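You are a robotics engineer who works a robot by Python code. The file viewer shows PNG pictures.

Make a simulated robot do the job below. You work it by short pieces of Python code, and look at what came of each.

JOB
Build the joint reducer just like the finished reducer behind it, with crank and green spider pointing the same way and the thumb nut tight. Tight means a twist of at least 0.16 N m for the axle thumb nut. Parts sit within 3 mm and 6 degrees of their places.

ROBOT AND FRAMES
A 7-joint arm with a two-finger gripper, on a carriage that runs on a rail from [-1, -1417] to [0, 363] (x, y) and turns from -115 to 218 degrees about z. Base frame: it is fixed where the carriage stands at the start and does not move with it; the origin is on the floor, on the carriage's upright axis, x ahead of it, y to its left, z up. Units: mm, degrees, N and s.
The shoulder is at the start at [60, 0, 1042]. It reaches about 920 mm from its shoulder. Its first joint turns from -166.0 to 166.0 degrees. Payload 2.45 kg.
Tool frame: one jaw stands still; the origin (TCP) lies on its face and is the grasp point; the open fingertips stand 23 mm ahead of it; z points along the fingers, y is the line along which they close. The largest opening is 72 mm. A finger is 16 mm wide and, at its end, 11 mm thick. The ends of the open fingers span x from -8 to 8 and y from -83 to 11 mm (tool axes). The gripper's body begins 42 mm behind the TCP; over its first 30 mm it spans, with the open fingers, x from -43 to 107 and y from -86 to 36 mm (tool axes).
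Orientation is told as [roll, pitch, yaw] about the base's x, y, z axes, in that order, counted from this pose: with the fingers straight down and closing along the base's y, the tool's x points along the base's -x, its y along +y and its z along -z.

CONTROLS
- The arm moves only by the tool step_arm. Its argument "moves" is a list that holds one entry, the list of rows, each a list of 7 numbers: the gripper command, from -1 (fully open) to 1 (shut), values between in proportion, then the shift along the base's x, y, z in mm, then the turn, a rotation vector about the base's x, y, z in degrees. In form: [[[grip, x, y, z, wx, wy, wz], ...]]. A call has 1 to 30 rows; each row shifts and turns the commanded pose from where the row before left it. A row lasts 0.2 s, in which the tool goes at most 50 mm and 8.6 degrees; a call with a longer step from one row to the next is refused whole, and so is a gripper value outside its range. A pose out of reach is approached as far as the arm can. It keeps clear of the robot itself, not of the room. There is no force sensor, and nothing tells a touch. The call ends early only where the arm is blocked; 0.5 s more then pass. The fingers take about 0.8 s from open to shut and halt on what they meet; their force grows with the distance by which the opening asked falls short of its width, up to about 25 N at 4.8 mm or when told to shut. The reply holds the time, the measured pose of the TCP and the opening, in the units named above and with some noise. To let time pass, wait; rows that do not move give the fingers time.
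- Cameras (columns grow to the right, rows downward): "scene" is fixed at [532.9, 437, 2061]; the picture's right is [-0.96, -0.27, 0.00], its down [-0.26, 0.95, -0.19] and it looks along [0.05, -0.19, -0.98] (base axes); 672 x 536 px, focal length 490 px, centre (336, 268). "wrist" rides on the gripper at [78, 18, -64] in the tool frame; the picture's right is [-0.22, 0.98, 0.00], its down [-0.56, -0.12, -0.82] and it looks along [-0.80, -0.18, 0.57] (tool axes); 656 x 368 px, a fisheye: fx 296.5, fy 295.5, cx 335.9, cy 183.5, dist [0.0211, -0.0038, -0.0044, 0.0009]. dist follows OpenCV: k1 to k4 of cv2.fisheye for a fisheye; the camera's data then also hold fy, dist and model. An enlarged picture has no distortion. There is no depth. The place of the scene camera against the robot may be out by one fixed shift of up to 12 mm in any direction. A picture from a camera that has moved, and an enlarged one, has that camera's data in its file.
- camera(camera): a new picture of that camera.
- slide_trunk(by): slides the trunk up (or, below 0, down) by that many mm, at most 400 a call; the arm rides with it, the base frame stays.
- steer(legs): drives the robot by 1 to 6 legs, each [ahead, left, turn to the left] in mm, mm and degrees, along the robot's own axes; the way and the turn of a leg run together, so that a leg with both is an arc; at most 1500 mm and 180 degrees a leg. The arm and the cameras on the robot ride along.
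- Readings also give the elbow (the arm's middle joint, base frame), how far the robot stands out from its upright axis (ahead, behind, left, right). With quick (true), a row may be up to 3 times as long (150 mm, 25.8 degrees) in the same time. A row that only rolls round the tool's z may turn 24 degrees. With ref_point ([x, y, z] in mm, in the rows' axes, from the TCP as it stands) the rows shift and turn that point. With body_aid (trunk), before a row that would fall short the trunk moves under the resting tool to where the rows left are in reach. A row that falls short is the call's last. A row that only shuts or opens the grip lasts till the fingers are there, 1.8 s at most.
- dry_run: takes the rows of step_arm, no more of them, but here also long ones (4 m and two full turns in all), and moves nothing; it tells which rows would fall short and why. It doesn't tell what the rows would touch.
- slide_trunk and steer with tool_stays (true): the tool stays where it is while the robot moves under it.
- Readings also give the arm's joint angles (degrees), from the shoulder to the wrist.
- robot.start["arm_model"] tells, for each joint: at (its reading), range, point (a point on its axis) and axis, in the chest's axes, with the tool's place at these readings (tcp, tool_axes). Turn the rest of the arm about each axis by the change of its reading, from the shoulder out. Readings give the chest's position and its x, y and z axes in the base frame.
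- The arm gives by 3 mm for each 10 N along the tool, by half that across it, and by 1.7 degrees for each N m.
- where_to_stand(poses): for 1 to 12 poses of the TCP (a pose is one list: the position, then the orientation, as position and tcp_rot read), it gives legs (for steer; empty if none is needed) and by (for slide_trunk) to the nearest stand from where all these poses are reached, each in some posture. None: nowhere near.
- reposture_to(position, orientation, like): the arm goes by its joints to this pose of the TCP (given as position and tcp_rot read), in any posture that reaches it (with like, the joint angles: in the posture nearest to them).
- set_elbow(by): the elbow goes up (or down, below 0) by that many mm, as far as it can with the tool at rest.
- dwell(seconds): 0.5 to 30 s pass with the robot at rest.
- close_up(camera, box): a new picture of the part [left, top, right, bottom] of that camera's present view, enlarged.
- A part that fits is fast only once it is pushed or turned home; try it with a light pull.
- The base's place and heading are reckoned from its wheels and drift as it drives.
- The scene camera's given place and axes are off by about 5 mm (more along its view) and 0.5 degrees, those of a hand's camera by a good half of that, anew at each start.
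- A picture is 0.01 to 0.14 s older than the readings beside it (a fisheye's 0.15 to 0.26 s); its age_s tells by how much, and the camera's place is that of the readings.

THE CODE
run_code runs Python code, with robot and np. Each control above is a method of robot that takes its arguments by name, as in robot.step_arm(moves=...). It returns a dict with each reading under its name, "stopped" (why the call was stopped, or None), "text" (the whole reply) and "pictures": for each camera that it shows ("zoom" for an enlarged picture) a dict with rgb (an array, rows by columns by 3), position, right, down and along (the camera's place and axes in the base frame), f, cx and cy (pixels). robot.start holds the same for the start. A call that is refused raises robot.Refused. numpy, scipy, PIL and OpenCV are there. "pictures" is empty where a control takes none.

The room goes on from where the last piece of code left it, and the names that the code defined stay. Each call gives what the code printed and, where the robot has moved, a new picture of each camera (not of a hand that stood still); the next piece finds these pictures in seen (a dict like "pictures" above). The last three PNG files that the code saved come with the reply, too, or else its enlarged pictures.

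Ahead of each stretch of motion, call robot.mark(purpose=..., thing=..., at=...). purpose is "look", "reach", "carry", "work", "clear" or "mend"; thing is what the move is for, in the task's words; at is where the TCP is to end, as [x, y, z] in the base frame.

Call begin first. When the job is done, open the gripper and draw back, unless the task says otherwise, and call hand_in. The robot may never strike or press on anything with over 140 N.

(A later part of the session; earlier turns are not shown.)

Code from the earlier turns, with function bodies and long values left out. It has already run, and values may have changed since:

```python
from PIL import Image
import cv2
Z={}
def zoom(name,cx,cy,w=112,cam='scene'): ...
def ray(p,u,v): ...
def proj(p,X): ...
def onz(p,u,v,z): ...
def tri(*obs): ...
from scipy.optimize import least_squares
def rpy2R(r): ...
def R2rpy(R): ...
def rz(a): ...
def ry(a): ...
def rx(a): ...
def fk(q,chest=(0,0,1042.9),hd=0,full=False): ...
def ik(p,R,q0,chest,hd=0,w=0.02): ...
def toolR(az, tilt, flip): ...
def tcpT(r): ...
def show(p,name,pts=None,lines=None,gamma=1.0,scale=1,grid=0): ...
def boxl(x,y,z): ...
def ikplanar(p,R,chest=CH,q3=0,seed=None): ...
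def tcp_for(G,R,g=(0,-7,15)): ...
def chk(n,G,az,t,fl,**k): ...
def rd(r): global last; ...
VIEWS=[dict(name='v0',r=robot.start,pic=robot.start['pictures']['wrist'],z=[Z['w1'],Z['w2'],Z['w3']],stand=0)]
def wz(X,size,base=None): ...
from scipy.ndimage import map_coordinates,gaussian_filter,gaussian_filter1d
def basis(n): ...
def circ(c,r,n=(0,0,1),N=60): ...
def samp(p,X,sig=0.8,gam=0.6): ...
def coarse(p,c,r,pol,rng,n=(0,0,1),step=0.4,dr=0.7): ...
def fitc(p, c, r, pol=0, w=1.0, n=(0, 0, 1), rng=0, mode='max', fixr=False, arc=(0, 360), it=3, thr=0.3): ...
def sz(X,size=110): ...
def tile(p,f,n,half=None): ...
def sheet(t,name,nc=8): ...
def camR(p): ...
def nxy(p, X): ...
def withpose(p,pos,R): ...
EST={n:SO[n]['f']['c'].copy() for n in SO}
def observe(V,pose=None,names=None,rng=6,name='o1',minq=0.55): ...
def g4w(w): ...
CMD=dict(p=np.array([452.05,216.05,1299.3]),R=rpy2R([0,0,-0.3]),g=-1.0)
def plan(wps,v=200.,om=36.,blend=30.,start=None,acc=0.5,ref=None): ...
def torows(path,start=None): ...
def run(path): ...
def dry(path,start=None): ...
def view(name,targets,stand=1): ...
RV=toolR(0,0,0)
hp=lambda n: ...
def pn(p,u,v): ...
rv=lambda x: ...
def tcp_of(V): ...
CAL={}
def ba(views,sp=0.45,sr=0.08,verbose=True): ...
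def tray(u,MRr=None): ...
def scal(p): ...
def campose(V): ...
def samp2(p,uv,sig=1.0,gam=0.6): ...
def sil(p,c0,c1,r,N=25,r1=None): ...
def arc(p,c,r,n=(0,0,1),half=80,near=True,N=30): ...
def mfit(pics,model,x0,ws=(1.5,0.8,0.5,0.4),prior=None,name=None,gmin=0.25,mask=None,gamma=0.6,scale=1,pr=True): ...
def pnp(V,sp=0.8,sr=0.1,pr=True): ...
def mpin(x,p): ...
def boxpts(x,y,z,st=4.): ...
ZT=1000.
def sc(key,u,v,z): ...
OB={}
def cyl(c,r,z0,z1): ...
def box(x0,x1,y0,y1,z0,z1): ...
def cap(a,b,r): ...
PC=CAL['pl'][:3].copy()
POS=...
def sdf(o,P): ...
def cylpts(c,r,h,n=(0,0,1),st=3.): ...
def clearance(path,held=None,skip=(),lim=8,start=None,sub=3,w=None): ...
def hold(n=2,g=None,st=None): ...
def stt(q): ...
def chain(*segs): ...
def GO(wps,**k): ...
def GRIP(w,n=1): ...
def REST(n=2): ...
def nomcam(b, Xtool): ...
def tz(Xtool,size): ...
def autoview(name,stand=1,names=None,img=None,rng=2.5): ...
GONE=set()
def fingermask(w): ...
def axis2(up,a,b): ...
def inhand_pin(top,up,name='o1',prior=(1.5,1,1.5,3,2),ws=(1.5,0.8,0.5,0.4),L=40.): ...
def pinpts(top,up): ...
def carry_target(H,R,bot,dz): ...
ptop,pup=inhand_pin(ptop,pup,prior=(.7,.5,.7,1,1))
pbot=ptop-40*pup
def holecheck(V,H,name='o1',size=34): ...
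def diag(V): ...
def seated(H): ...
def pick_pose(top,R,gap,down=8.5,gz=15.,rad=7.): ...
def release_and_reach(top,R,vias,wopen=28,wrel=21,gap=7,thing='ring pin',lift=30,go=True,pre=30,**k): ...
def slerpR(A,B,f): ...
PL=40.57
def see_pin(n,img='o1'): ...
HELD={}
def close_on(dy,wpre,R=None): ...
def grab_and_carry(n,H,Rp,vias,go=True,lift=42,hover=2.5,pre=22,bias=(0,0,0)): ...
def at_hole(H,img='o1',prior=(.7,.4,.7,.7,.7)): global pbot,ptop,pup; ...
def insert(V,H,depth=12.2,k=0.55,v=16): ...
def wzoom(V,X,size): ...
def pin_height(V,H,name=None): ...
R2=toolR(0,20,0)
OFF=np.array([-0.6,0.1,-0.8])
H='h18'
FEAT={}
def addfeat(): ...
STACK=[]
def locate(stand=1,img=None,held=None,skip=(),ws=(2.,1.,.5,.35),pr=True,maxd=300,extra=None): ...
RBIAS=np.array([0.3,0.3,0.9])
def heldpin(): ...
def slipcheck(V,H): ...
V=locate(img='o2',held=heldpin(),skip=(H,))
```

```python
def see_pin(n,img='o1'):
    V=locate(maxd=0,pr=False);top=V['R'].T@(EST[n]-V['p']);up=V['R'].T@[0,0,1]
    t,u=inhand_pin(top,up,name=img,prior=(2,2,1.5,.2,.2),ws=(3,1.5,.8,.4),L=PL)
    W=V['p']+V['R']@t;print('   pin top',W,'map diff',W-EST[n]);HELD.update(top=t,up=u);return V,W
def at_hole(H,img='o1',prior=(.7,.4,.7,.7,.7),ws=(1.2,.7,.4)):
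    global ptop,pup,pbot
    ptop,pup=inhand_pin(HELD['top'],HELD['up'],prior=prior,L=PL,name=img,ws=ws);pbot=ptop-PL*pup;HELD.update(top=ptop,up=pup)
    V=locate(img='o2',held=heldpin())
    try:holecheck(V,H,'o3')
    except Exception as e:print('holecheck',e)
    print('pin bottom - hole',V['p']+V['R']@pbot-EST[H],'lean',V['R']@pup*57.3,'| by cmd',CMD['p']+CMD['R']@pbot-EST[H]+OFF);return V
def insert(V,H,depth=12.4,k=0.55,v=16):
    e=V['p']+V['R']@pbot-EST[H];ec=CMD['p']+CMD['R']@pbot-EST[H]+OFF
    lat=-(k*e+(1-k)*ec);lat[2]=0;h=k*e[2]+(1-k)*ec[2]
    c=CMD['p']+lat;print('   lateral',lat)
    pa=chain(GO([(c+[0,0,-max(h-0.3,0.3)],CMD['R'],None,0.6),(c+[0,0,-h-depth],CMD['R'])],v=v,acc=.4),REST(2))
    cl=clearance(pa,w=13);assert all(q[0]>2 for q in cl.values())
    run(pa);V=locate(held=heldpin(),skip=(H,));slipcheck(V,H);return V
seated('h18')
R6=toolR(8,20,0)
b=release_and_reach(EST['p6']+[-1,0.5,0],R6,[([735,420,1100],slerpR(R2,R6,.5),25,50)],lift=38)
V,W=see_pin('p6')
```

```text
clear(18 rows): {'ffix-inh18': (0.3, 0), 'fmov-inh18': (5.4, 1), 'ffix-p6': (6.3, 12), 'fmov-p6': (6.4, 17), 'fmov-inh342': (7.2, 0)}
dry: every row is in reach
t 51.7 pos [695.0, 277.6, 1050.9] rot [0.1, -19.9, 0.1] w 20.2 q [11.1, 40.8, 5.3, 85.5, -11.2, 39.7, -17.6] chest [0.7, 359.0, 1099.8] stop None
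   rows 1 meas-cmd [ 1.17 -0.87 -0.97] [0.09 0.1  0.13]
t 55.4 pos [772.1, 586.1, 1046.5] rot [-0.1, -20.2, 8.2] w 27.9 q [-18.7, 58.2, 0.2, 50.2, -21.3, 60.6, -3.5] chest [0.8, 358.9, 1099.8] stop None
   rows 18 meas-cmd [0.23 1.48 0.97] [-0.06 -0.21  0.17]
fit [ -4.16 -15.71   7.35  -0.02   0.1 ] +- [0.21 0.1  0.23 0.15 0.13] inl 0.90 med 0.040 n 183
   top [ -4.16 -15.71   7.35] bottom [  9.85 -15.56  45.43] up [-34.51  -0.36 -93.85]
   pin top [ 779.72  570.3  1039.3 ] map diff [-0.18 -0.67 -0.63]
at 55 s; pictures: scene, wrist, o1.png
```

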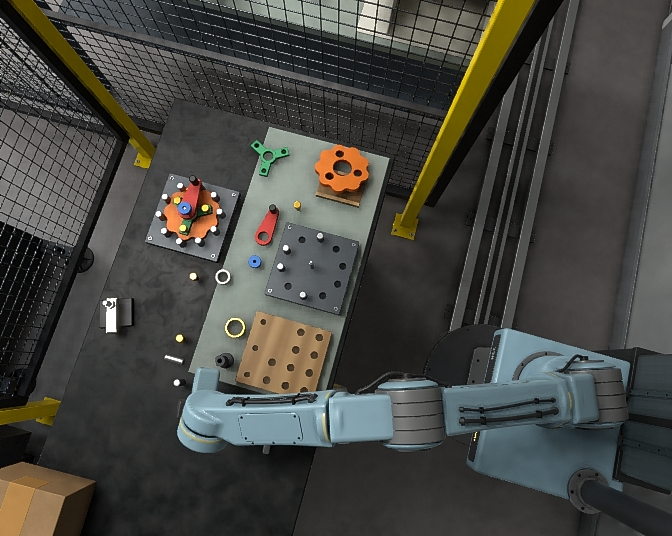

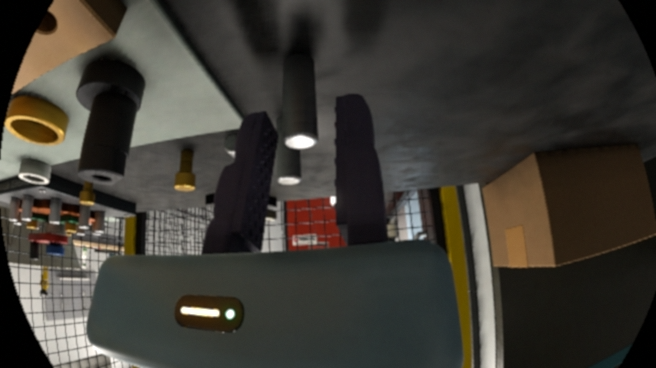

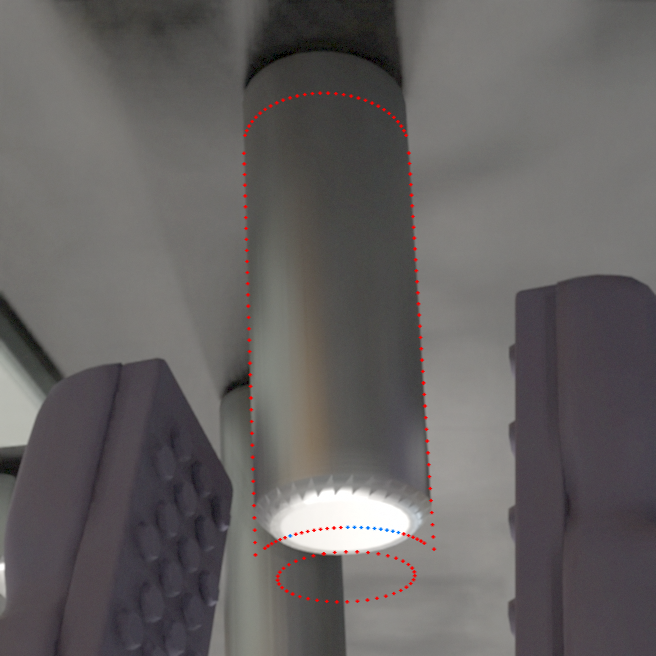

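```python
up=V['R'].T@[0,0,1]
t,u=inhand_pin(HELD['top']-5*up,up,name='o1',prior=(2,2,2,.2,.2),ws=(1.5,.8,.4),L=PL);HELD.update(top=t,up=u)
W=V['p']+V['R']@t;print(W)
def scray(X,z):
    d=np.array(X)-CAL['SP'];return CAL['SP']+d*(z-CAL['SP'][2])/d[2]
print('scene ray at that height',scray(EST['p6'],W[2]))
zc=wzoom(V,[761.5,490.5,1022],70);show(zc,'o2',gamma=.45)
zc2=wzoom(V,[923,211,1050],130);show(zc2,'o3',gamma=.6)
VC=V
```

```text
fit [ -2.71 -15.75  11.41   0.41   0.02] +- [0.2  0.08 0.22 0.22 0.09] inl 0.90 med 0.021 n 187
   top [ -2.71 -15.75  11.41] bottom [ 11.   -15.66  49.59] up [-33.81  -0.21 -94.11]
[ 779.77  570.26 1035.  ]
scene ray at that height [ 781.1   571.62 1035.  ]
at 55 s; pictures: o1.png, o2.png, o3.png
```

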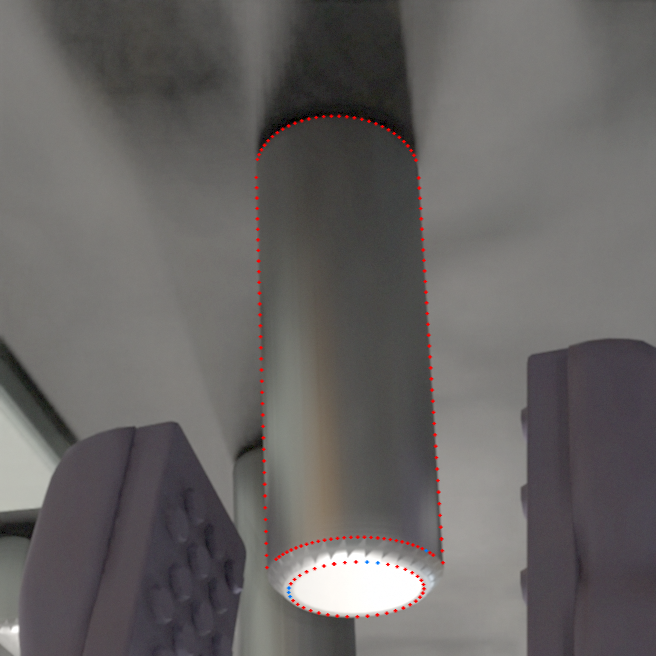

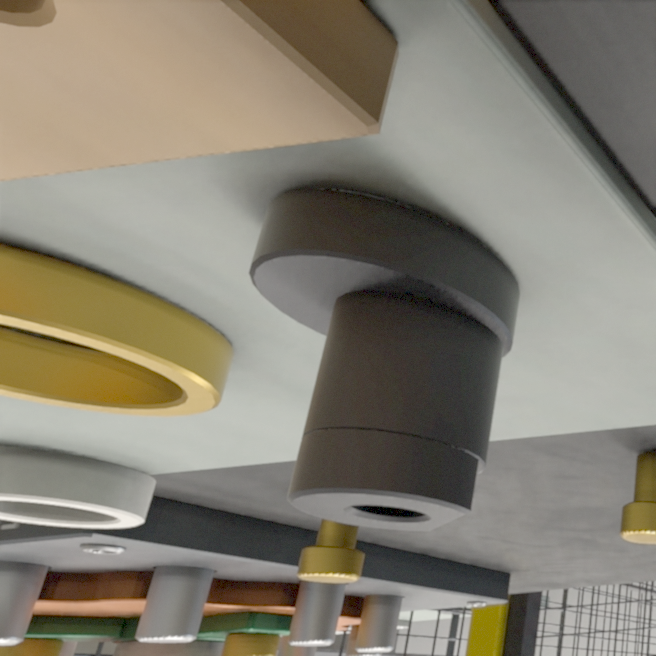

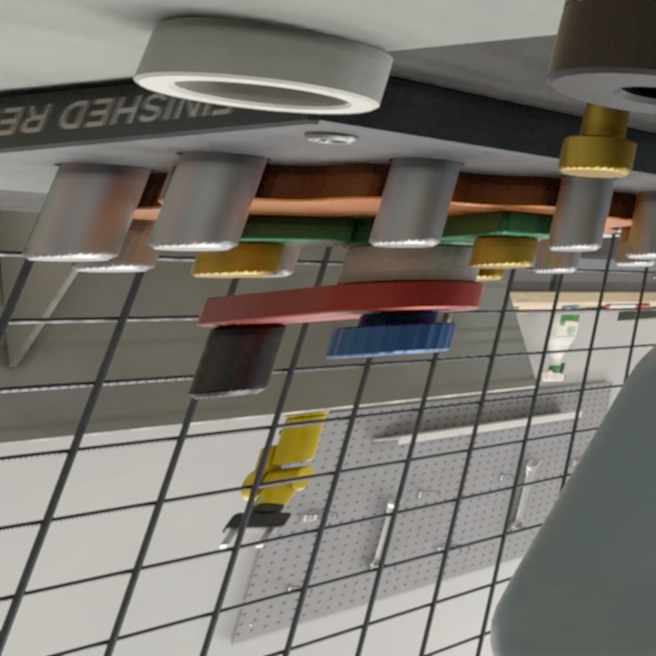

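```python
ZB=994.4
OB['table']=box(530,1070,-55,1300,700,ZB);OB['mat']=box(538,824,-48,533,ZB,ZT)
for n in('p5','p6','p7'):
    EST[n]=scray(EST[n],1035.)+[-0.8,-0.8,0];OB[n]=cyl(EST[n],7,ZB,1035)
for n in('l1','l2','l3'):
    A,B=[scray(X,ZB+7) for X in Z[n]];Z[n]=(A,B);u=(B-A)/np.linalg.norm(B-A);OB[n]=cap(A+5*u,B-5*u,7.5)
for n in('y2','y3'):POS[n]=scray(POS[n],1022.);OB[n]=cyl(POS[n],7,ZB,1024)
def grab_and_carry(n,H,Rp,vias,go=True,lift=42,hover=3,pre=22,down=8.5,blend=15):
    t,u=HELD['top'].copy(),HELD['up'];td=np.array([0,-7.4,15])+down*u;R=CMD['R'];sh=t-td
    if abs(sh[0])<1.5:sh[0]=0
    if abs(sh[2])<1.5:sh[2]=0
    a=chain(GO([(CMD['p']+R@sh,R,18)],v=25,acc=.25),REST(1),GRIP(0))
    t=t-sh;t[1]=-6.9;bot=t-PL*u;st=stt(a[-1]);T=carry_target(EST[H],Rp,bot,hover)-OFF
    b=plan([(st['p']+[0,0,lift],st['R'],None,25)]+vias+[(T+[0,0,pre],Rp,None,blend),(T,Rp)],start=st,v=170,acc=.8);b+=REST(3)(stt(b[-1]))
    cl=clearance(b,held=pinpts(t,u),w=13.4,start=st,skip=(n,));dry(a+b)
    assert all(q[0]>2.5 for k,q in cl.items() if k[1] not in('table','plate','mat'))
    if go:
        run(a);assert 11<last['width']<15,'grip'
        OB.pop(n);robot.mark(purpose='carry',thing='ring pin',at=[float(x) for x in T-[0,0,12+hover]]);run(b);HELD['top']=t
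H='h306';grab_and_carry('p6',H,R2,[],lift=72,pre=42,blend=16)
V=at_hole(H,prior=(1.2,.4,1.2,.7,.7),ws=(2,1,.7,.4))
```

```text
clear(22 rows): {'held-table': (2.6, 0), 'held-plate': (4.3, 18)}
dry: every row is in reach
t 56.9 pos [773.6, 577.5, 1042.2] rot [-0.1, -20.3, 8.1] w 12.6 q [-17.9, 58.3, 0.5, 50.7, -21.0, 59.9, -4.0] chest [0.7, 358.9, 1099.8] stop None
   rows 6 meas-cmd [-0.92  0.92  0.81] [-0.05 -0.31  0.07]
t 61.4 pos [668.9, 205.0, 1067.6] rot [0.2, -20.2, 0.1] w 12.6 q [20.3, 38.6, 7.6, 87.0, -9.4, 41.0, -27.1] chest [0.8, 358.9, 1099.7] stop None
   rows 22 meas-cmd [-0.9  -0.56 -0.4 ] [ 0.19 -0.2   0.17]
fit [-2.69 -6.9   7.35  0.12 -0.02] +- [0.22 0.11 0.23 0.23 0.17] inl 0.90 med 0.029 n 141
   top [-2.69 -6.9   7.35] bottom [10.95 -6.82 45.56] up [-33.61  -0.18 -94.18]
fit [-1.07 -0.37 -0.62] +- [0.05 0.02 0.06] inl 0.86 med 0.063 n 256
    ['h18', 'h54', 'h270', 'h306', 'h342', 's2', 'q0', 'axle'] true-cmd [-1.87 -0.66 -2.11] read-true [1.17 0.28 0.83]
   seen hole - map [-0.19  0.08]
pin bottom - hole [-0.94 -0.63  1.35] lean [-0.51 -0.27 57.3 ] | by cmd [ 0.18 -0.01  2.67]
at 61 s; pictures: scene, wrist, o1.png, o2.png, o3.png
```

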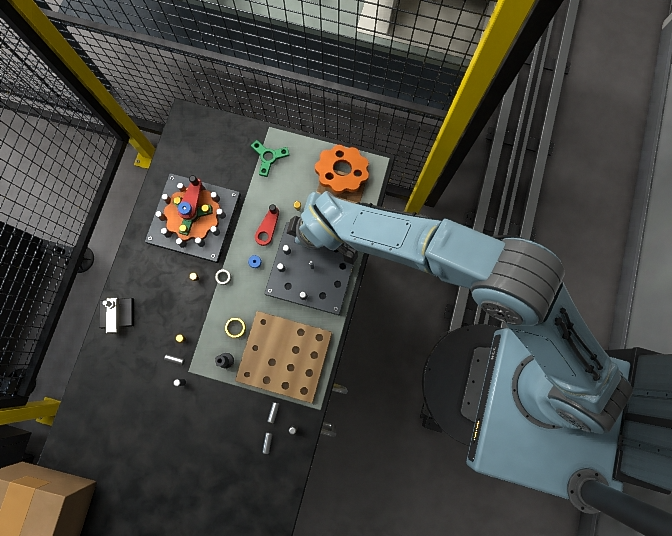

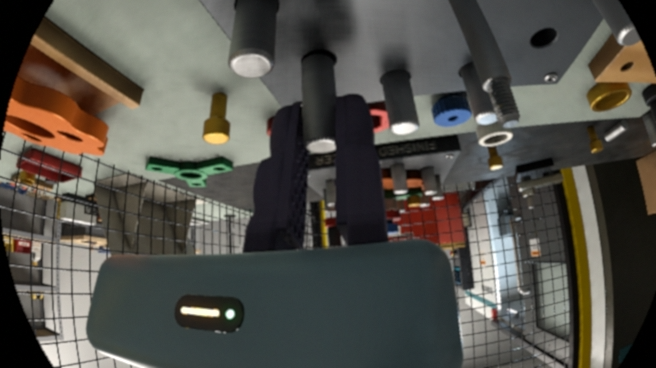

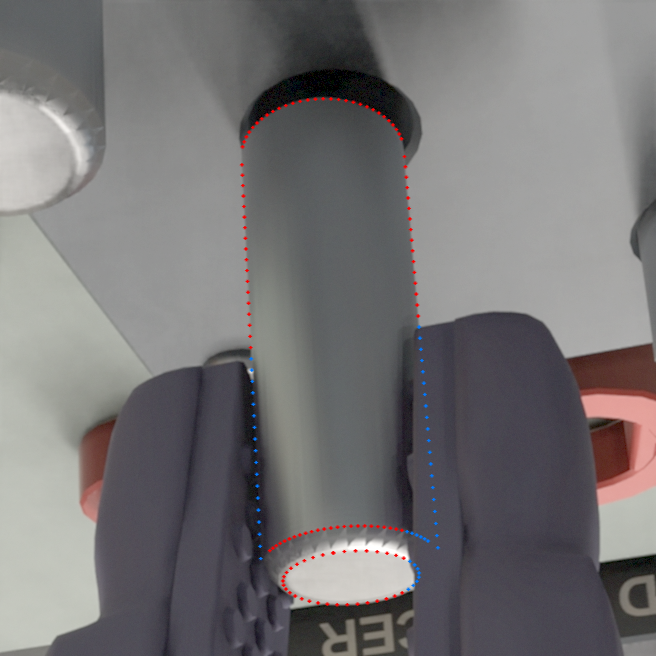

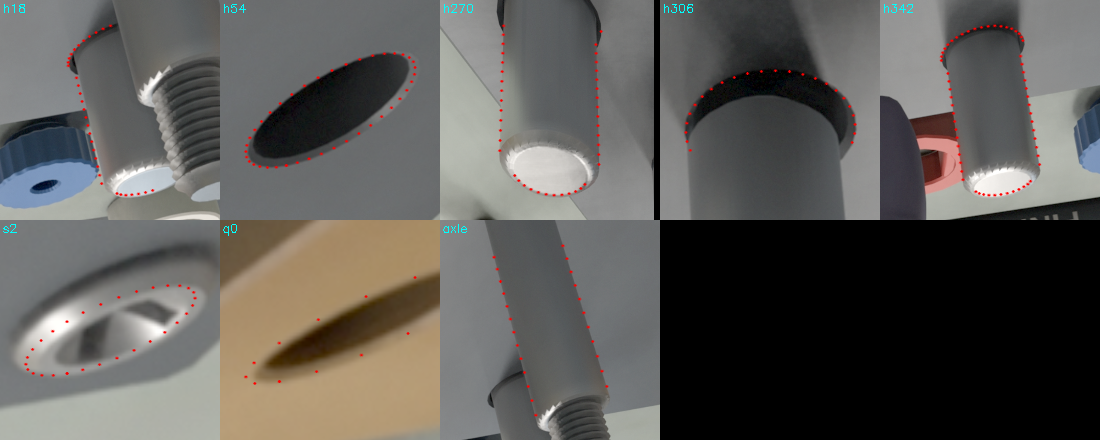

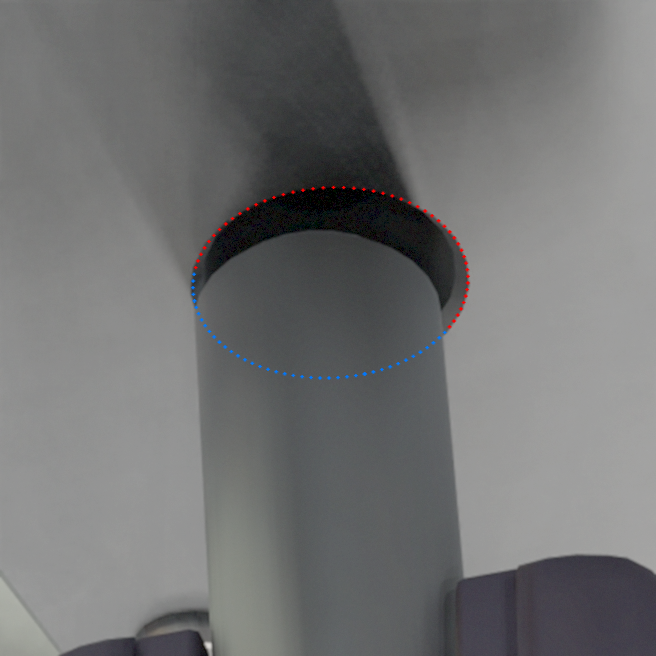

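```python
V=insert(V,H)
R5=toolR(10,30,0)
seated('h306')
b=release_and_reach(EST['p5'],R5,[([760,400,1105],slerpR(R2,R5,.55),25,60)],lift=42,go=False,pre=34)
```

```text
lateral [0.44 0.35 0.  ]
clear(9 rows): {}
t 63.3 pos [669.6, 206.9, 1054.0] rot [0.2, -20.2, 0.1] w 12.6 q [20.2, 39.6, 7.5, 87.7, -8.9, 39.0, -26.5] chest [0.7, 358.9, 1099.7] stop None
   rows 9 meas-cmd [-0.64  0.99  0.34] [ 0.19 -0.2   0.17]
fit [-0.46 -0.5  -0.44] +- [0.05 0.02 0.06] inl 0.81 med 0.070 n 255
    ['h18', 'h54', 'h270', 'h342', 's2', 'q0', 'axle'] true-cmd [-1.28 -0.11 -1.25] read-true [0.53 1.09 1.34]
slip [-0.05  0.01  0.04] [0.04 0.01] pin top - hole [-0.22  0.1  28.42]
clear(21 rows): {'ffix-inh306': (0.7, 0), 'fmov-inh306': (5.0, 1), 'ffix-p5': (6.4, 15), 'fmov-p5': (7.0, 15)}
dry: every row is in reach
at 63 s; pictures: scene, wrist, o1.png
```

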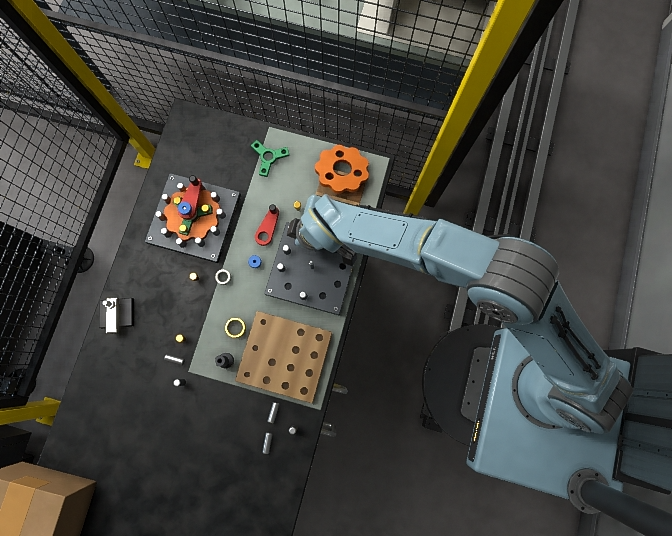

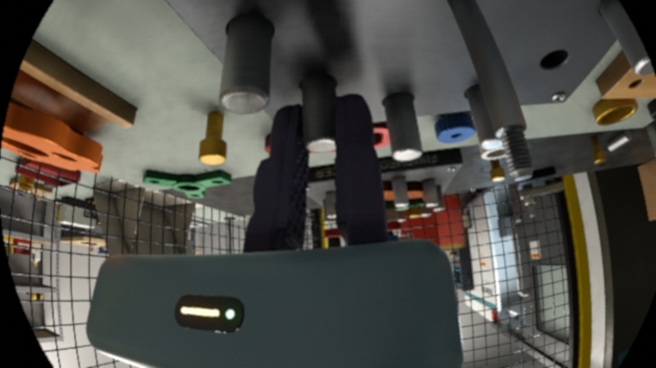

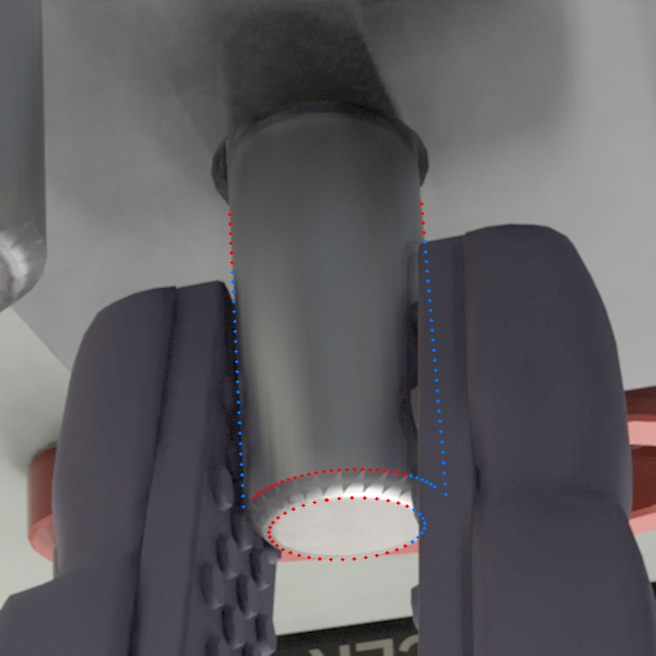

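```python
b=release_and_reach(EST['p5'],R5,[([760,400,1105],slerpR(R2,R5,.55),25,60)],lift=42,pre=34)
V,W=see_pin('p5')
```

```text
clear(21 rows): {'ffix-inh306': (0.7, 0), 'fmov-inh306': (5.0, 1), 'ffix-p5': (6.4, 15), 'fmov-p5': (7.0, 15)}
dry: every row is in reach
t 63.9 pos [669.2, 207.1, 1053.1] rot [0.2, -20.2, 0.1] w 20.4 q [20.2, 39.7, 7.6, 87.7, -8.9, 38.8, -26.4] chest [0.7, 358.9, 1099.7] stop None
   rows 1 meas-cmd [-1.04  1.19 -0.56] [ 0.19 -0.2   0.17]
t 68.2 pos [822.5, 567.1, 1038.8] rot [-0.1, -29.9, 10.1] w 27.6 q [-16.0, 62.9, 0.4, 43.3, -18.2, 51.4, -5.4] chest [0.7, 358.9, 1099.7] stop None
   rows 21 meas-cmd [-0.16  0.   -0.69] [-0.1   0.08  0.05]
Traceback (most recent call last):
  File "code48", line 4, in see_pin
    t,u=inhand_pin(top,up,name=img,prior=(2,2,1.5,.2,.2),ws=(3,1.5,.8,.4),L=PL)
        ~~~~~~~~~~^^^^^^^^^^^^^^^^^^^^^^^^^^^^^^^^^^^^^^^^^^^^^^^^^^^^^^^^^^^^^
  File "code29", line 41, in inhand_pin
    x=mfit(z,m,np.r_[top,0,0],ws=ws,prior=prior,name=name,mask=fingermask(last['width']),gamma=.5);n=axis2(up,x[3],x[4])
  File "code26", line 39, in mfit
    o=least_squares(f,x,loss='cauchy',f_scale=max(0.06,w/6));x=o.x
  File "code26", line 35, in f
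    e=[(((proj(p,np.vstack(model(x,p)))-E)*Nn).sum(1)/k*wt)[good] for p,(E,Nn,good,k,wt) in zip(pics,M)]
          ~~~~~~~~~~~~~~~~~~~~~~~~~~~~~^~
ValueError: operands could not be broadcast together with shapes (132,2) (173,2)
at 68 s; pictures: scene, wrist, 440_zoom.png
```

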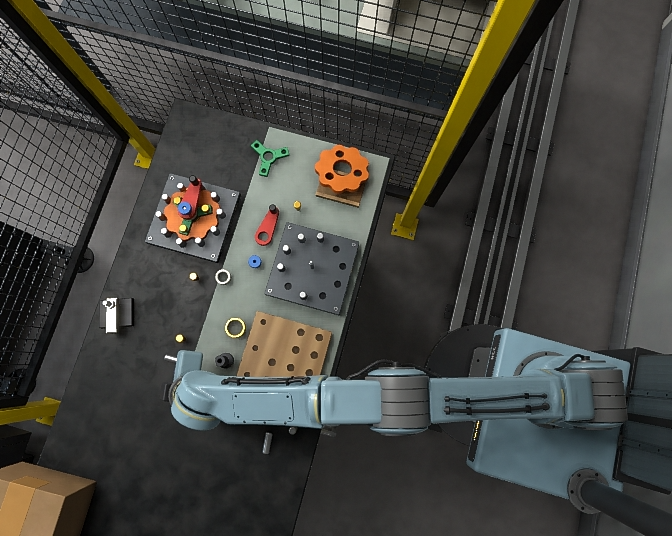

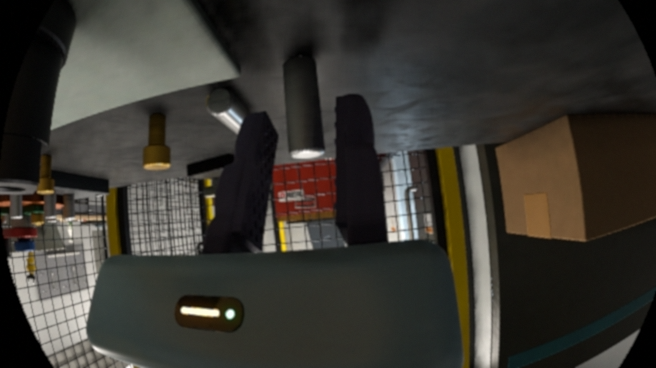

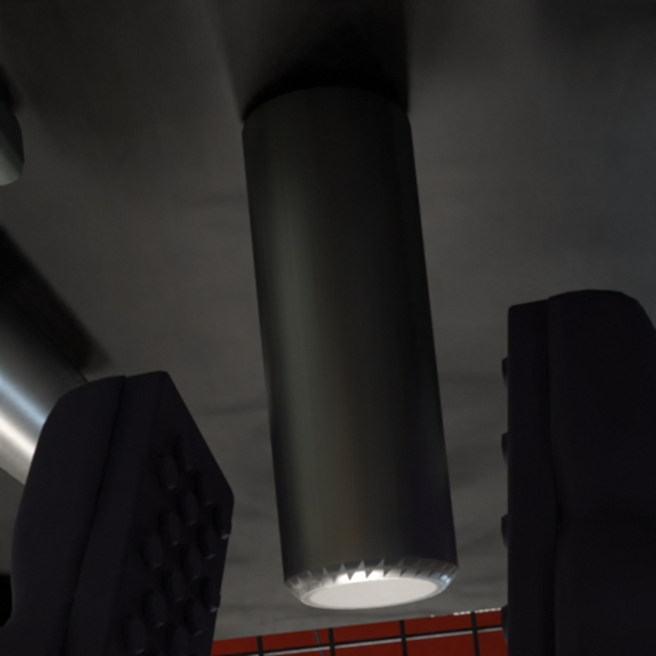

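```python
def pinmodel(top,up,cam,L=PL,bottom=True,lo=None):
    h=(np.array(cam)-top)@up;hb=h+L
    def m(x,p):
        n=axis2(up,x[3],x[4]);c=x[:3];o=sil(p,c-2*n,c-(lo or L-2)*n,7.,N=36)
        if bottom:o+=[arc(p,c-(L-1.27)*n,7.,n,half=75)]
        if h>18:o+=[circ(c,5.36,n,N=40),arc(p,c-1.27*n,7.,n,half=60)]
        elif h>3:o+=[arc(p,c,5.36,n,half=60,near=False),arc(p,c-1.27*n,7.,n,half=60)]
        else:o+=[arc(p,c,5.36,n,half=60),arc(p,c-1.27*n,7.,n,half=60)]
        return o
    return m
def inhand_pin(top,up,name='o1',prior=(1.5,1,1.5,3,2),ws=(1.5,0.8,0.5,0.4),L=PL):
    top=np.array(top,float);up=np.array(up,float);z=tz(top-up*L/2,54)
    x=mfit(z,pinmodel(top,up,z['position'],L),np.r_[top,0,0],ws=ws,prior=prior,name=name,mask=fingermask(last['width']),gamma=.5);n=axis2(up,x[3],x[4])
    print('   top',x[:3],'bottom',x[:3]-L*n,'up',n*100);return x[:3],n
def slipcheck(V,H):
    z=tz(HELD['top']-HELD['up']*14,44)
    x=mfit(z,pinmodel(HELD['top'],HELD['up'],z['position'],bottom=False,lo=25),np.r_[HELD['top'],0,0],ws=(.5,.35),prior=(.3,.3,.7,.5,.5),name='o1',mask=fingermask(last['width']),gamma=.5,pr=False)
    print('slip',x[:3]-HELD['top'],x[3:],'pin top - hole',V['p']+V['R']@x[:3]-EST[H])
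V,W=see_pin('p5')
R5p=toolR(-18,30,0)
H='h54';grab_and_carry('p5',H,R5p,[],lift=72,pre=42,blend=16,go=False)
```

```text
fit [ -6.65 -13.86   7.57  -3.81   0.96] +- [0.22 0.11 0.21 0.41 0.2 ] inl 0.84 med 0.051 n 183
   top [ -6.65 -13.86   7.57] bottom [ 15.83 -13.13  41.34] up [-55.41  -1.79 -83.23]
   pin top [ 833.5  555.  1035.1] map diff [1.02 0.39 0.1 ]
clear(19 rows): {'held-table': (2.8, 0), 'held-plate': (3.9, 18)}
dry: every row is in reach
at 68 s; pictures: scene, wrist, o1.png
```

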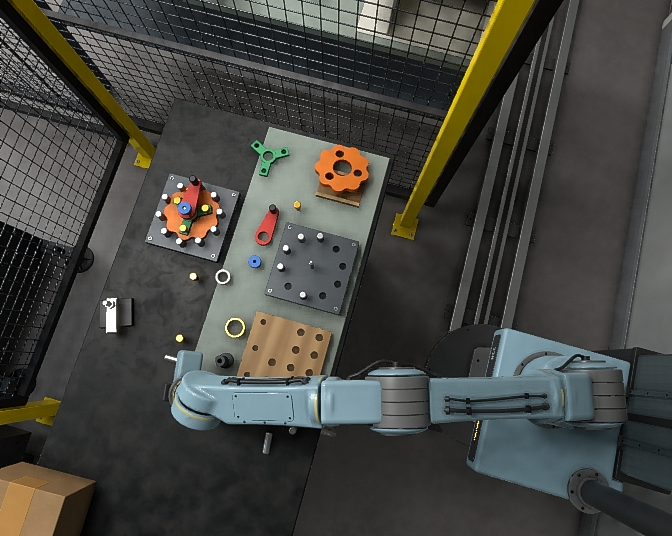

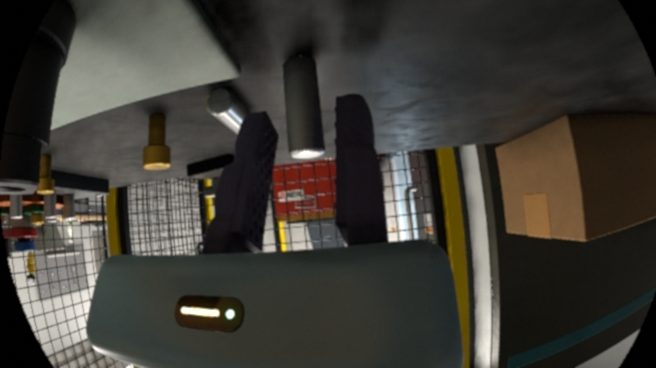

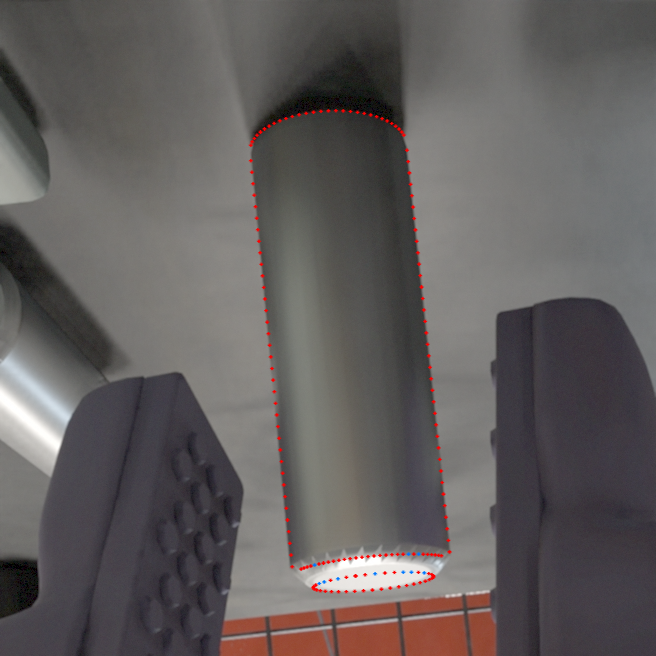

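```python
import inspect
def mfit(pics,model,x0,ws=(1.5,0.8,0.5,0.4),prior=None,name=None,gmin=0.25,mask=None,gamma=0.6,scale=1,pr=True):
    if isinstance(pics,dict):pics=[pics]
    x=np.array(x0,float);x00=x.copy()
    for w in ws:
        M=[]
        for p in pics:
            L=model(x,p);UV=[proj(p,l) for l in L];Tn=np.vstack([np.gradient(u,axis=0) for u in UV]);uv=np.vstack(UV);X=np.vstack(L)
            Nn=np.stack([Tn[:,1],-Tn[:,0]],1);Nn/=np.linalg.norm(Nn,axis=1)[:,None]+1e-9
            k=p['f']/np.median((X-p['position'])@p['along']);K=max(3,int(np.ceil(w*k)));s=np.arange(-K,K+.01,0.5)
            v,ok=samp2(p,uv[:,None]+Nn[:,None]*s[None,:,None]);g=np.linalg.norm(np.gradient(v,axis=1),axis=-1)*2
            g=gaussian_filter1d(g,1.0,axis=1);gw=np.sqrt(g)*np.exp(-0.5*(s/K)**2)
            pk=np.zeros_like(g,bool);pk[:,1:-1]=(g[:,1:-1]>=g[:,:-2])&(g[:,1:-1]>g[:,2:]);gw=gw*pk
            j=np.clip(np.argmax(gw,1),1,len(s)-2);i=np.arange(len(j));den=g[i,j-1]-2*g[i,j]+g[i,j+1]
            off=s[j]+0.5*np.clip(0.5*(g[i,j-1]-g[i,j+1])/np.minimum(den,-1e-9),-1,1)
            good=ok.all(1)&(g[i,j]>gmin)&(gw[i,j]>0)
            if mask is not None: good&=~mask(p,X)
            M.append((uv+Nn*off[:,None],Nn,good,k,np.minimum(1,g[i,j]/2.0)**.5))
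        def fe(x): return np.concatenate([(((proj(p,np.vstack(model(x,p)))-E)*Nn).sum(1)/k*wt)[good] for p,(E,Nn,good,k,wt) in zip(pics,M)])
        fs=max(0.06,w/6)
        def f(x):
            e=fe(x);e=np.sign(e)*fs*np.sqrt(np.log1p((e/fs)**2))
            return e if prior is None else np.r_[e,(x-x00)/np.array(prior)*0.2]
        o=least_squares(f,x);x=o.x
    e=fe(x);sd=np.sqrt(np.abs(np.diag(np.linalg.pinv(o.jac.T@o.jac))))*0.15
    if pr:print('fit',x,'+-',sd,'inl %.2f med %.3f n %d'%((np.abs(e)<0.2).mean(),np.median(np.abs(e)),len(e)))
    if name:
        ims=[]
        for p,(E,Nn,good,k,wt) in zip(pics,M):
            im=(255*(p['rgb']/255.)**gamma).astype(np.uint8).copy()
            if scale!=1: im=cv2.resize(im,None,fx=scale,fy=scale,interpolation=cv2.INTER_CUBIC)
            uv=proj(p,np.vstack(model(x,p)))
            for u,gd in zip(uv*scale-0.5,good):
                if np.abs(u).max()<4000: cv2.circle(im,(int(u[0]*16),int(u[1]*16)),18,(255,0,0) if gd else (0,120,255),-1,cv2.LINE_AA,4)
            ims.append(im)
        H=max(i.shape[0] for i in ims);Image.fromarray(np.hstack([np.pad(i,((0,H-i.shape[0]),(0,0),(0,0))) for i in ims])).save(name+'.png')
    return x
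def pinmodel(top,up,cam,L=PL,bottom=True,lo=None):
    h=(np.array(cam)-top)@up
    def m(x,p):
        n=axis2(up,x[3],x[4]);c=x[:3];o=sil(p,c-2*n,c-(lo or L-2)*n,7.,N=36)
        if bottom:o+=[arc(p,c-(L-1.27)*n,7.,n,half=75)]
        if h>20:o+=[circ(c,5.36,n,N=40),arc(p,c-1.27*n,7.,n,half=60)]
        else:o+=[arc(p,c,5.4,n,half=70,near=h<0)]
        return o
    return m
V,W=see_pin('p5')
```

```text
fit [ -5.09 -13.43   6.67   0.05   0.02] +- [0.1  0.05 0.11 0.12 0.08] inl 0.92 med 0.015 n 171
   top [ -5.09 -13.43   6.67] bottom [ 15.07 -13.37  41.88] up [-49.69  -0.15 -86.78]
   pin top [ 831.66  555.11 1035.11] map diff [-0.82  0.5   0.11]
at 68 s; pictures: o1.png
```

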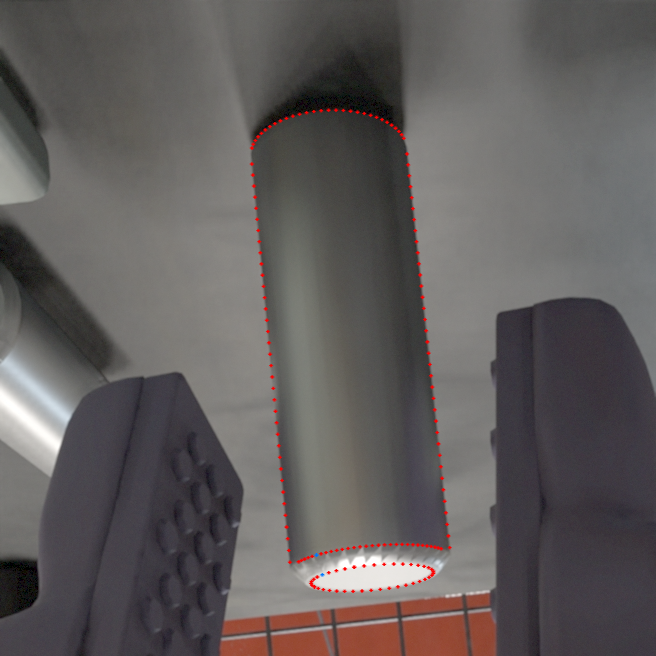

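```python
OFF=np.array([-0.9,0.0,-1.1])
H='h54';grab_and_carry('p5',H,R5p,[],lift=72,pre=42,blend=16)
V=at_hole(H,prior=(1.,.4,1.,.5,.5),ws=(1,.7,.4))
```

```text
clear(19 rows): {'held-table': (3.2, 0), 'held-plate': (4.6, 15)}
dry: every row is in reach
t 69.6 pos [822.4, 561.3, 1039.5] rot [-0.1, -29.9, 10.1] w 12.8 q [-15.5, 62.6, 0.6, 44.1, -18.0, 50.9, -5.7] chest [0.7, 358.9, 1099.7] stop None
   rows 5 meas-cmd [-1.31  0.13  0.01] [-0.1   0.08  0.05]
t 73.5 pos [668.9, 314.4, 1066.1] rot [-0.1, -29.8, -17.8] w 12.8 q [-6.2, 34.6, -11.3, 98.5, -10.3, 21.7, 14.7] chest [0.8, 358.9, 1099.7] stop None
   rows 19 meas-cmd [-1.28  0.85  0.22] [-0.02  0.22  0.15]
fit [-4.78 -6.85  6.33  0.05 -0.06] +- [0.17 0.11 0.17 0.22 0.19] inl 0.82 med 0.050 n 117
   top [-4.78 -6.85  6.33] bottom [15.35 -6.83 41.55] up [-49.6   -0.05 -86.83]
fit [-0.29  0.95 -0.79] +- [0.03 0.04 0.03] inl 0.77 med 0.089 n 345
    ['h54', 'h90', 'h234', 'h270', 'h306', 'h342', 's2', 's3', 'q0', 'axle'] true-cmd [-1.75  1.18 -2.  ] read-true [ 0.03 -0.41  1.58]
   seen hole - map [-0.16  0.05]
pin bottom - hole [-1.4   1.27  2.24] lean [-0.01  0.13 57.3 ] | by cmd [-0.38  0.13  3.14]
at 74 s; pictures: scene, wrist, o1.png, o2.png, o3.png
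```

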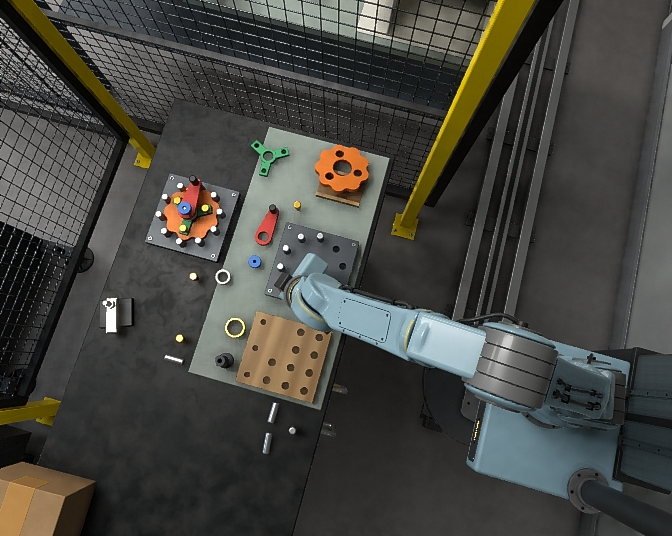

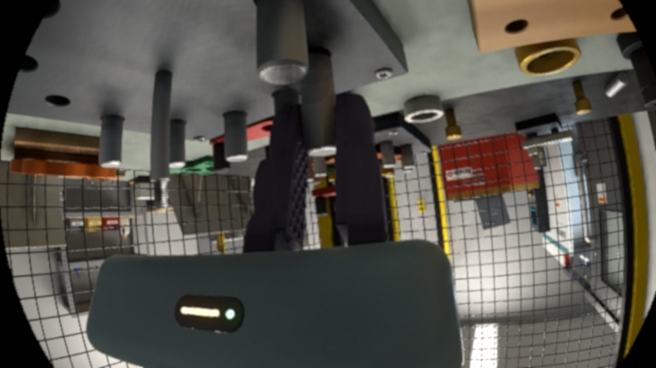

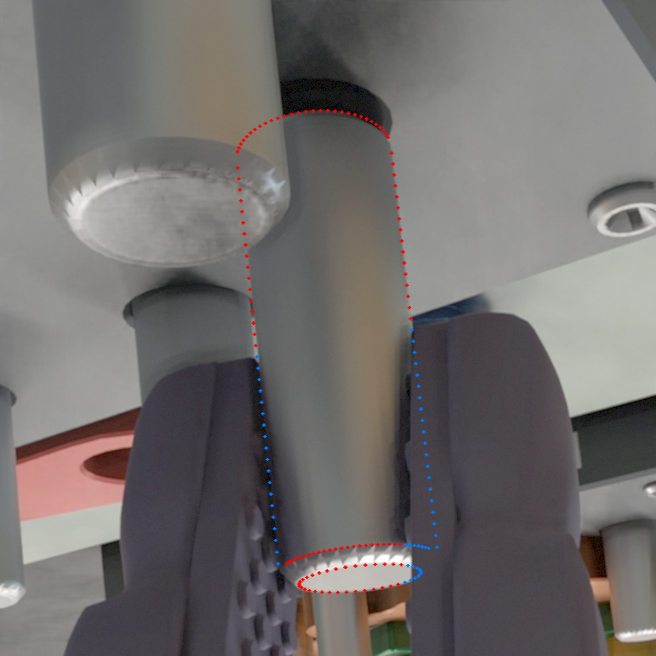

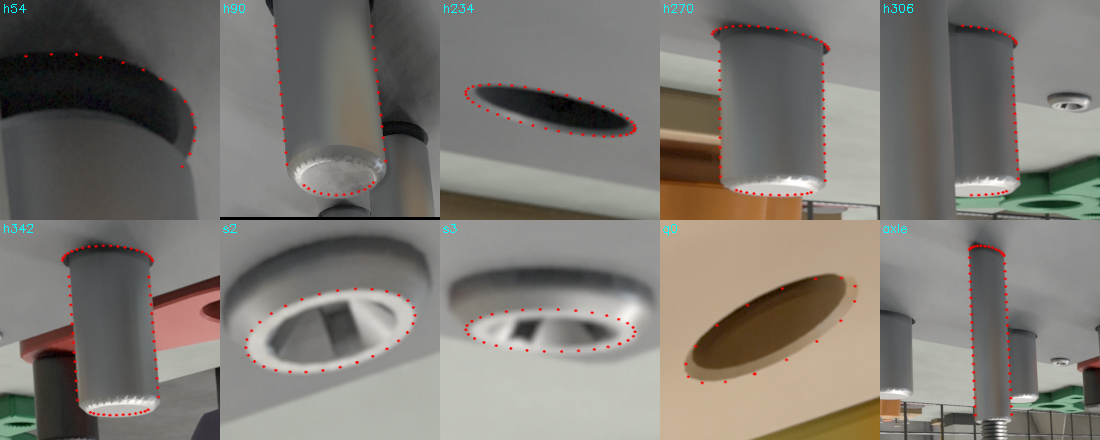

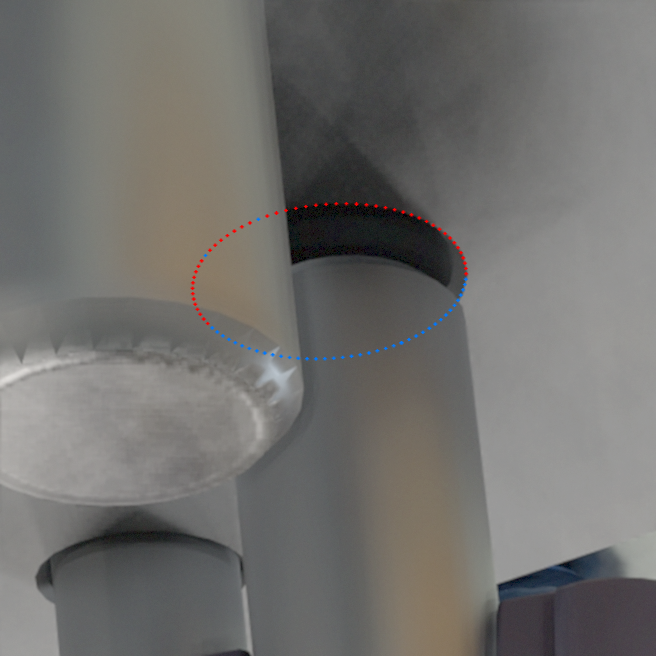

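```python
V=insert(V,H,k=0.6,v=14)
seated('h54')
b=release_and_reach(EST['p7'],RV,[([630,450,1100],slerpR(R5p,RV,.55),25,60)],lift=40,go=False,pre=32)
```

```text
lateral [ 0.99 -0.81  0.  ]
clear(10 rows): {}
t 75.6 pos [669.4, 314.3, 1052.4] rot [0.0, -29.9, -17.9] w 12.8 q [-6.2, 35.9, -11.4, 99.1, -9.7, 19.4, 15.6] chest [0.6, 358.8, 1099.7] stop None
   rows 10 meas-cmd [-1.77  1.57  1.52] [0.03 0.1  0.1 ]
fit [-0.2   0.97 -0.52] +- [0.03 0.04 0.03] inl 0.77 med 0.093 n 352
    ['h90', 'h126', 'h234', 'h270', 'h306', 'h342', 's2', 'q0', 'axle'] true-cmd [-1.95  1.21 -1.32] read-true [-0.35 -0.43  1.71]
slip [ 0.01 -0.01  0.  ] [ 0.11 -0.02] pin top - hole [-0.62  0.56 28.47]
clear(18 rows): {'ffix-inh54': (0.3, 0), 'fmov-inh54': (5.4, 1), 'fmov-p7': (7.0, 12), 'ffix-p7': (7.0, 13)}
dry: every row is in reach
at 76 s; pictures: scene, wrist, o1.png
```

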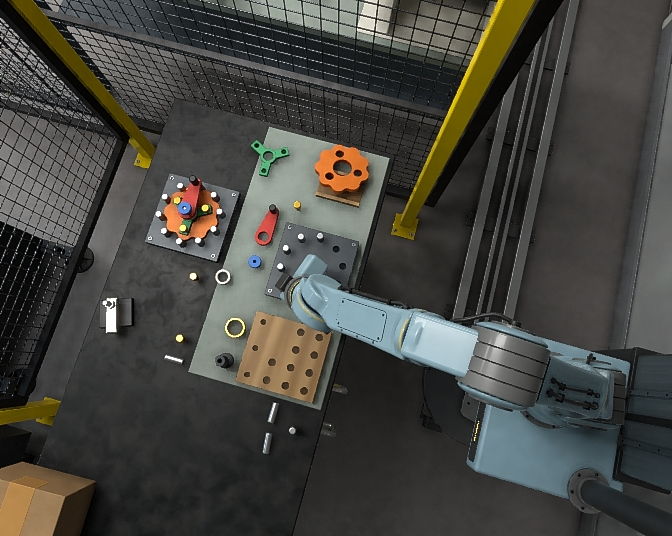

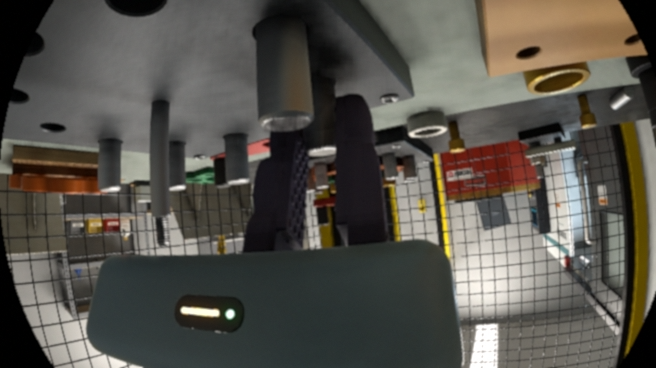

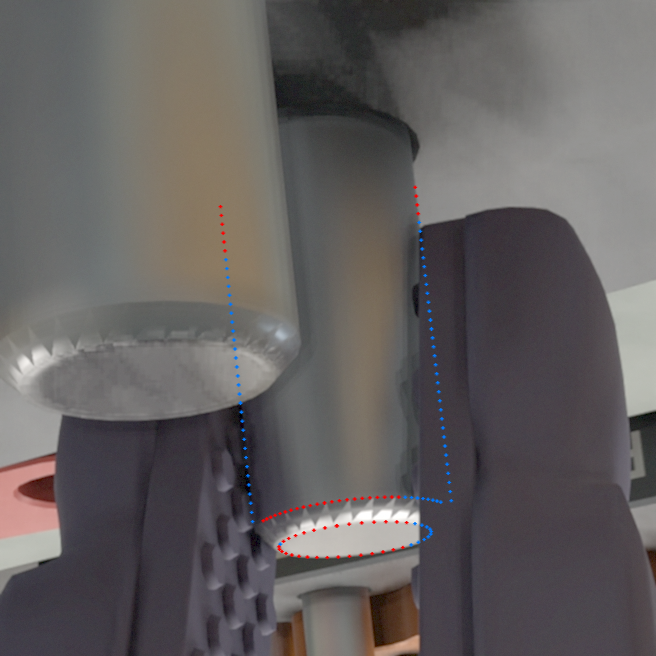

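```python
b=release_and_reach(EST['p7'],RV,[([630,450,1100],slerpR(R5p,RV,.55),25,60)],lift=40,pre=32)
V,W=see_pin('p7')
def lyingmodel(A,B,z=None):
    # x: centre xy, heading(deg), z
    def m(x,p):
        u=np.array([np.cos(np.radians(x[2])),np.sin(np.radians(x[2])),0]);c=np.array([x[0],x[1],x[3]]);o=sil(p,c-u*(PL/2-2),c+u*(PL/2-2),7.,N=30)
        for s,hh in zip((1,-1),m.h):
            e=c+s*u*PL/2
            if hh>0.2:o+=[circ(e,5.4,u,N=30)]
            elif hh<-0.2:o+=[arc(p,e-s*u*1.27,7.,u,half=75)]
        return o
    return m
def fit_lying(p,A,B,name,prior=(2,2,3,.7),ws=(2.5,1.2,.6,.4),mask=None):
    c=(A+B)/2;u=(B-A)/np.linalg.norm(B-A);m=lyingmodel(A,B);m.h=[((p['position']-(c+s*u*20))@u*s)/np.linalg.norm(p['position']-c) for s in(1,-1)]
    x=mfit(p,m,[c[0],c[1],np.degrees(np.arctan2(u[1],u[0])),c[2]],prior=prior,ws=ws,name=name,gamma=.45,mask=mask)
    u=np.array([np.cos(np.radians(x[2])),np.sin(np.radians(x[2])),0]);c=np.array([x[0],x[1],x[3]]);return c-u*PL/2,c+u*PL/2
for n,o in(('l2','o2'),('l3','o3')):
    A,B=Z[n];print(A,B);print(fit_lying(wzoom(V,(A+B)/2,64),A,B,o))
```

```text
clear(18 rows): {'ffix-inh54': (0.3, 0), 'fmov-inh54': (5.4, 1), 'fmov-p7': (7.0, 12), 'ffix-p7': (7.0, 13)}
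dry: every row is in reach
t 76.4 pos [670.5, 313.9, 1051.1] rot [0.0, -29.9, -17.9] w 20.8 q [-6.3, 35.9, -11.5, 99.1, -9.7, 19.4, 15.6] chest [0.7, 358.9, 1099.7] stop None
   rows 1 meas-cmd [-0.67  1.17  0.22] [0.03 0.1  0.1 ]
t 80.1 pos [580.3, 596.2, 1041.4] rot [-0.2, -0.1, -0.2] w 27.6 q [-25.3, 40.0, -0.8, 86.8, -16.4, 62.3, 7.5] chest [0.7, 358.9, 1099.7] stop None
   rows 18 meas-cmd [-1.16  0.6  -0.1 ] [-0.2 -0.1 -0.2]
fit [ -0.31 -15.05   6.05   0.19  -0.01] +- [0.18 0.08 0.21 0.11 0.07] inl 0.89 med 0.023 n 172
   top [ -0.31 -15.05   6.05] bottom [ -0.39 -14.91  46.62] up [   0.21   -0.33 -100.  ]
   pin top [ 580.66  580.46 1034.03] map diff [-0.8  -1.14 -0.97]
[ 631.49  543.48 1001.4 ] [ 631.33  583.29 1001.4 ]
fit [ 629.93  563.7    89.59 1000.84] +- [0.41 0.23 0.2  0.32] inl 0.86 med 0.038 n 81
(array([ 629.79,  543.42, 1000.84]), array([ 630.07,  583.99, 1000.84]))
[ 628.75  604.39 1001.4 ] [ 623.7   644.92 1001.4 ]
fit [ 624.23  624.45   96.09 1000.96] +- [0.34 1.49 0.18 0.27] inl 1.00 med 0.011 n 60
(array([ 626.38,  604.28, 1000.96]), array([ 622.08,  644.62, 1000.96]))
at 80 s; pictures: scene, wrist, o1.png, o2.png, o3.png
```

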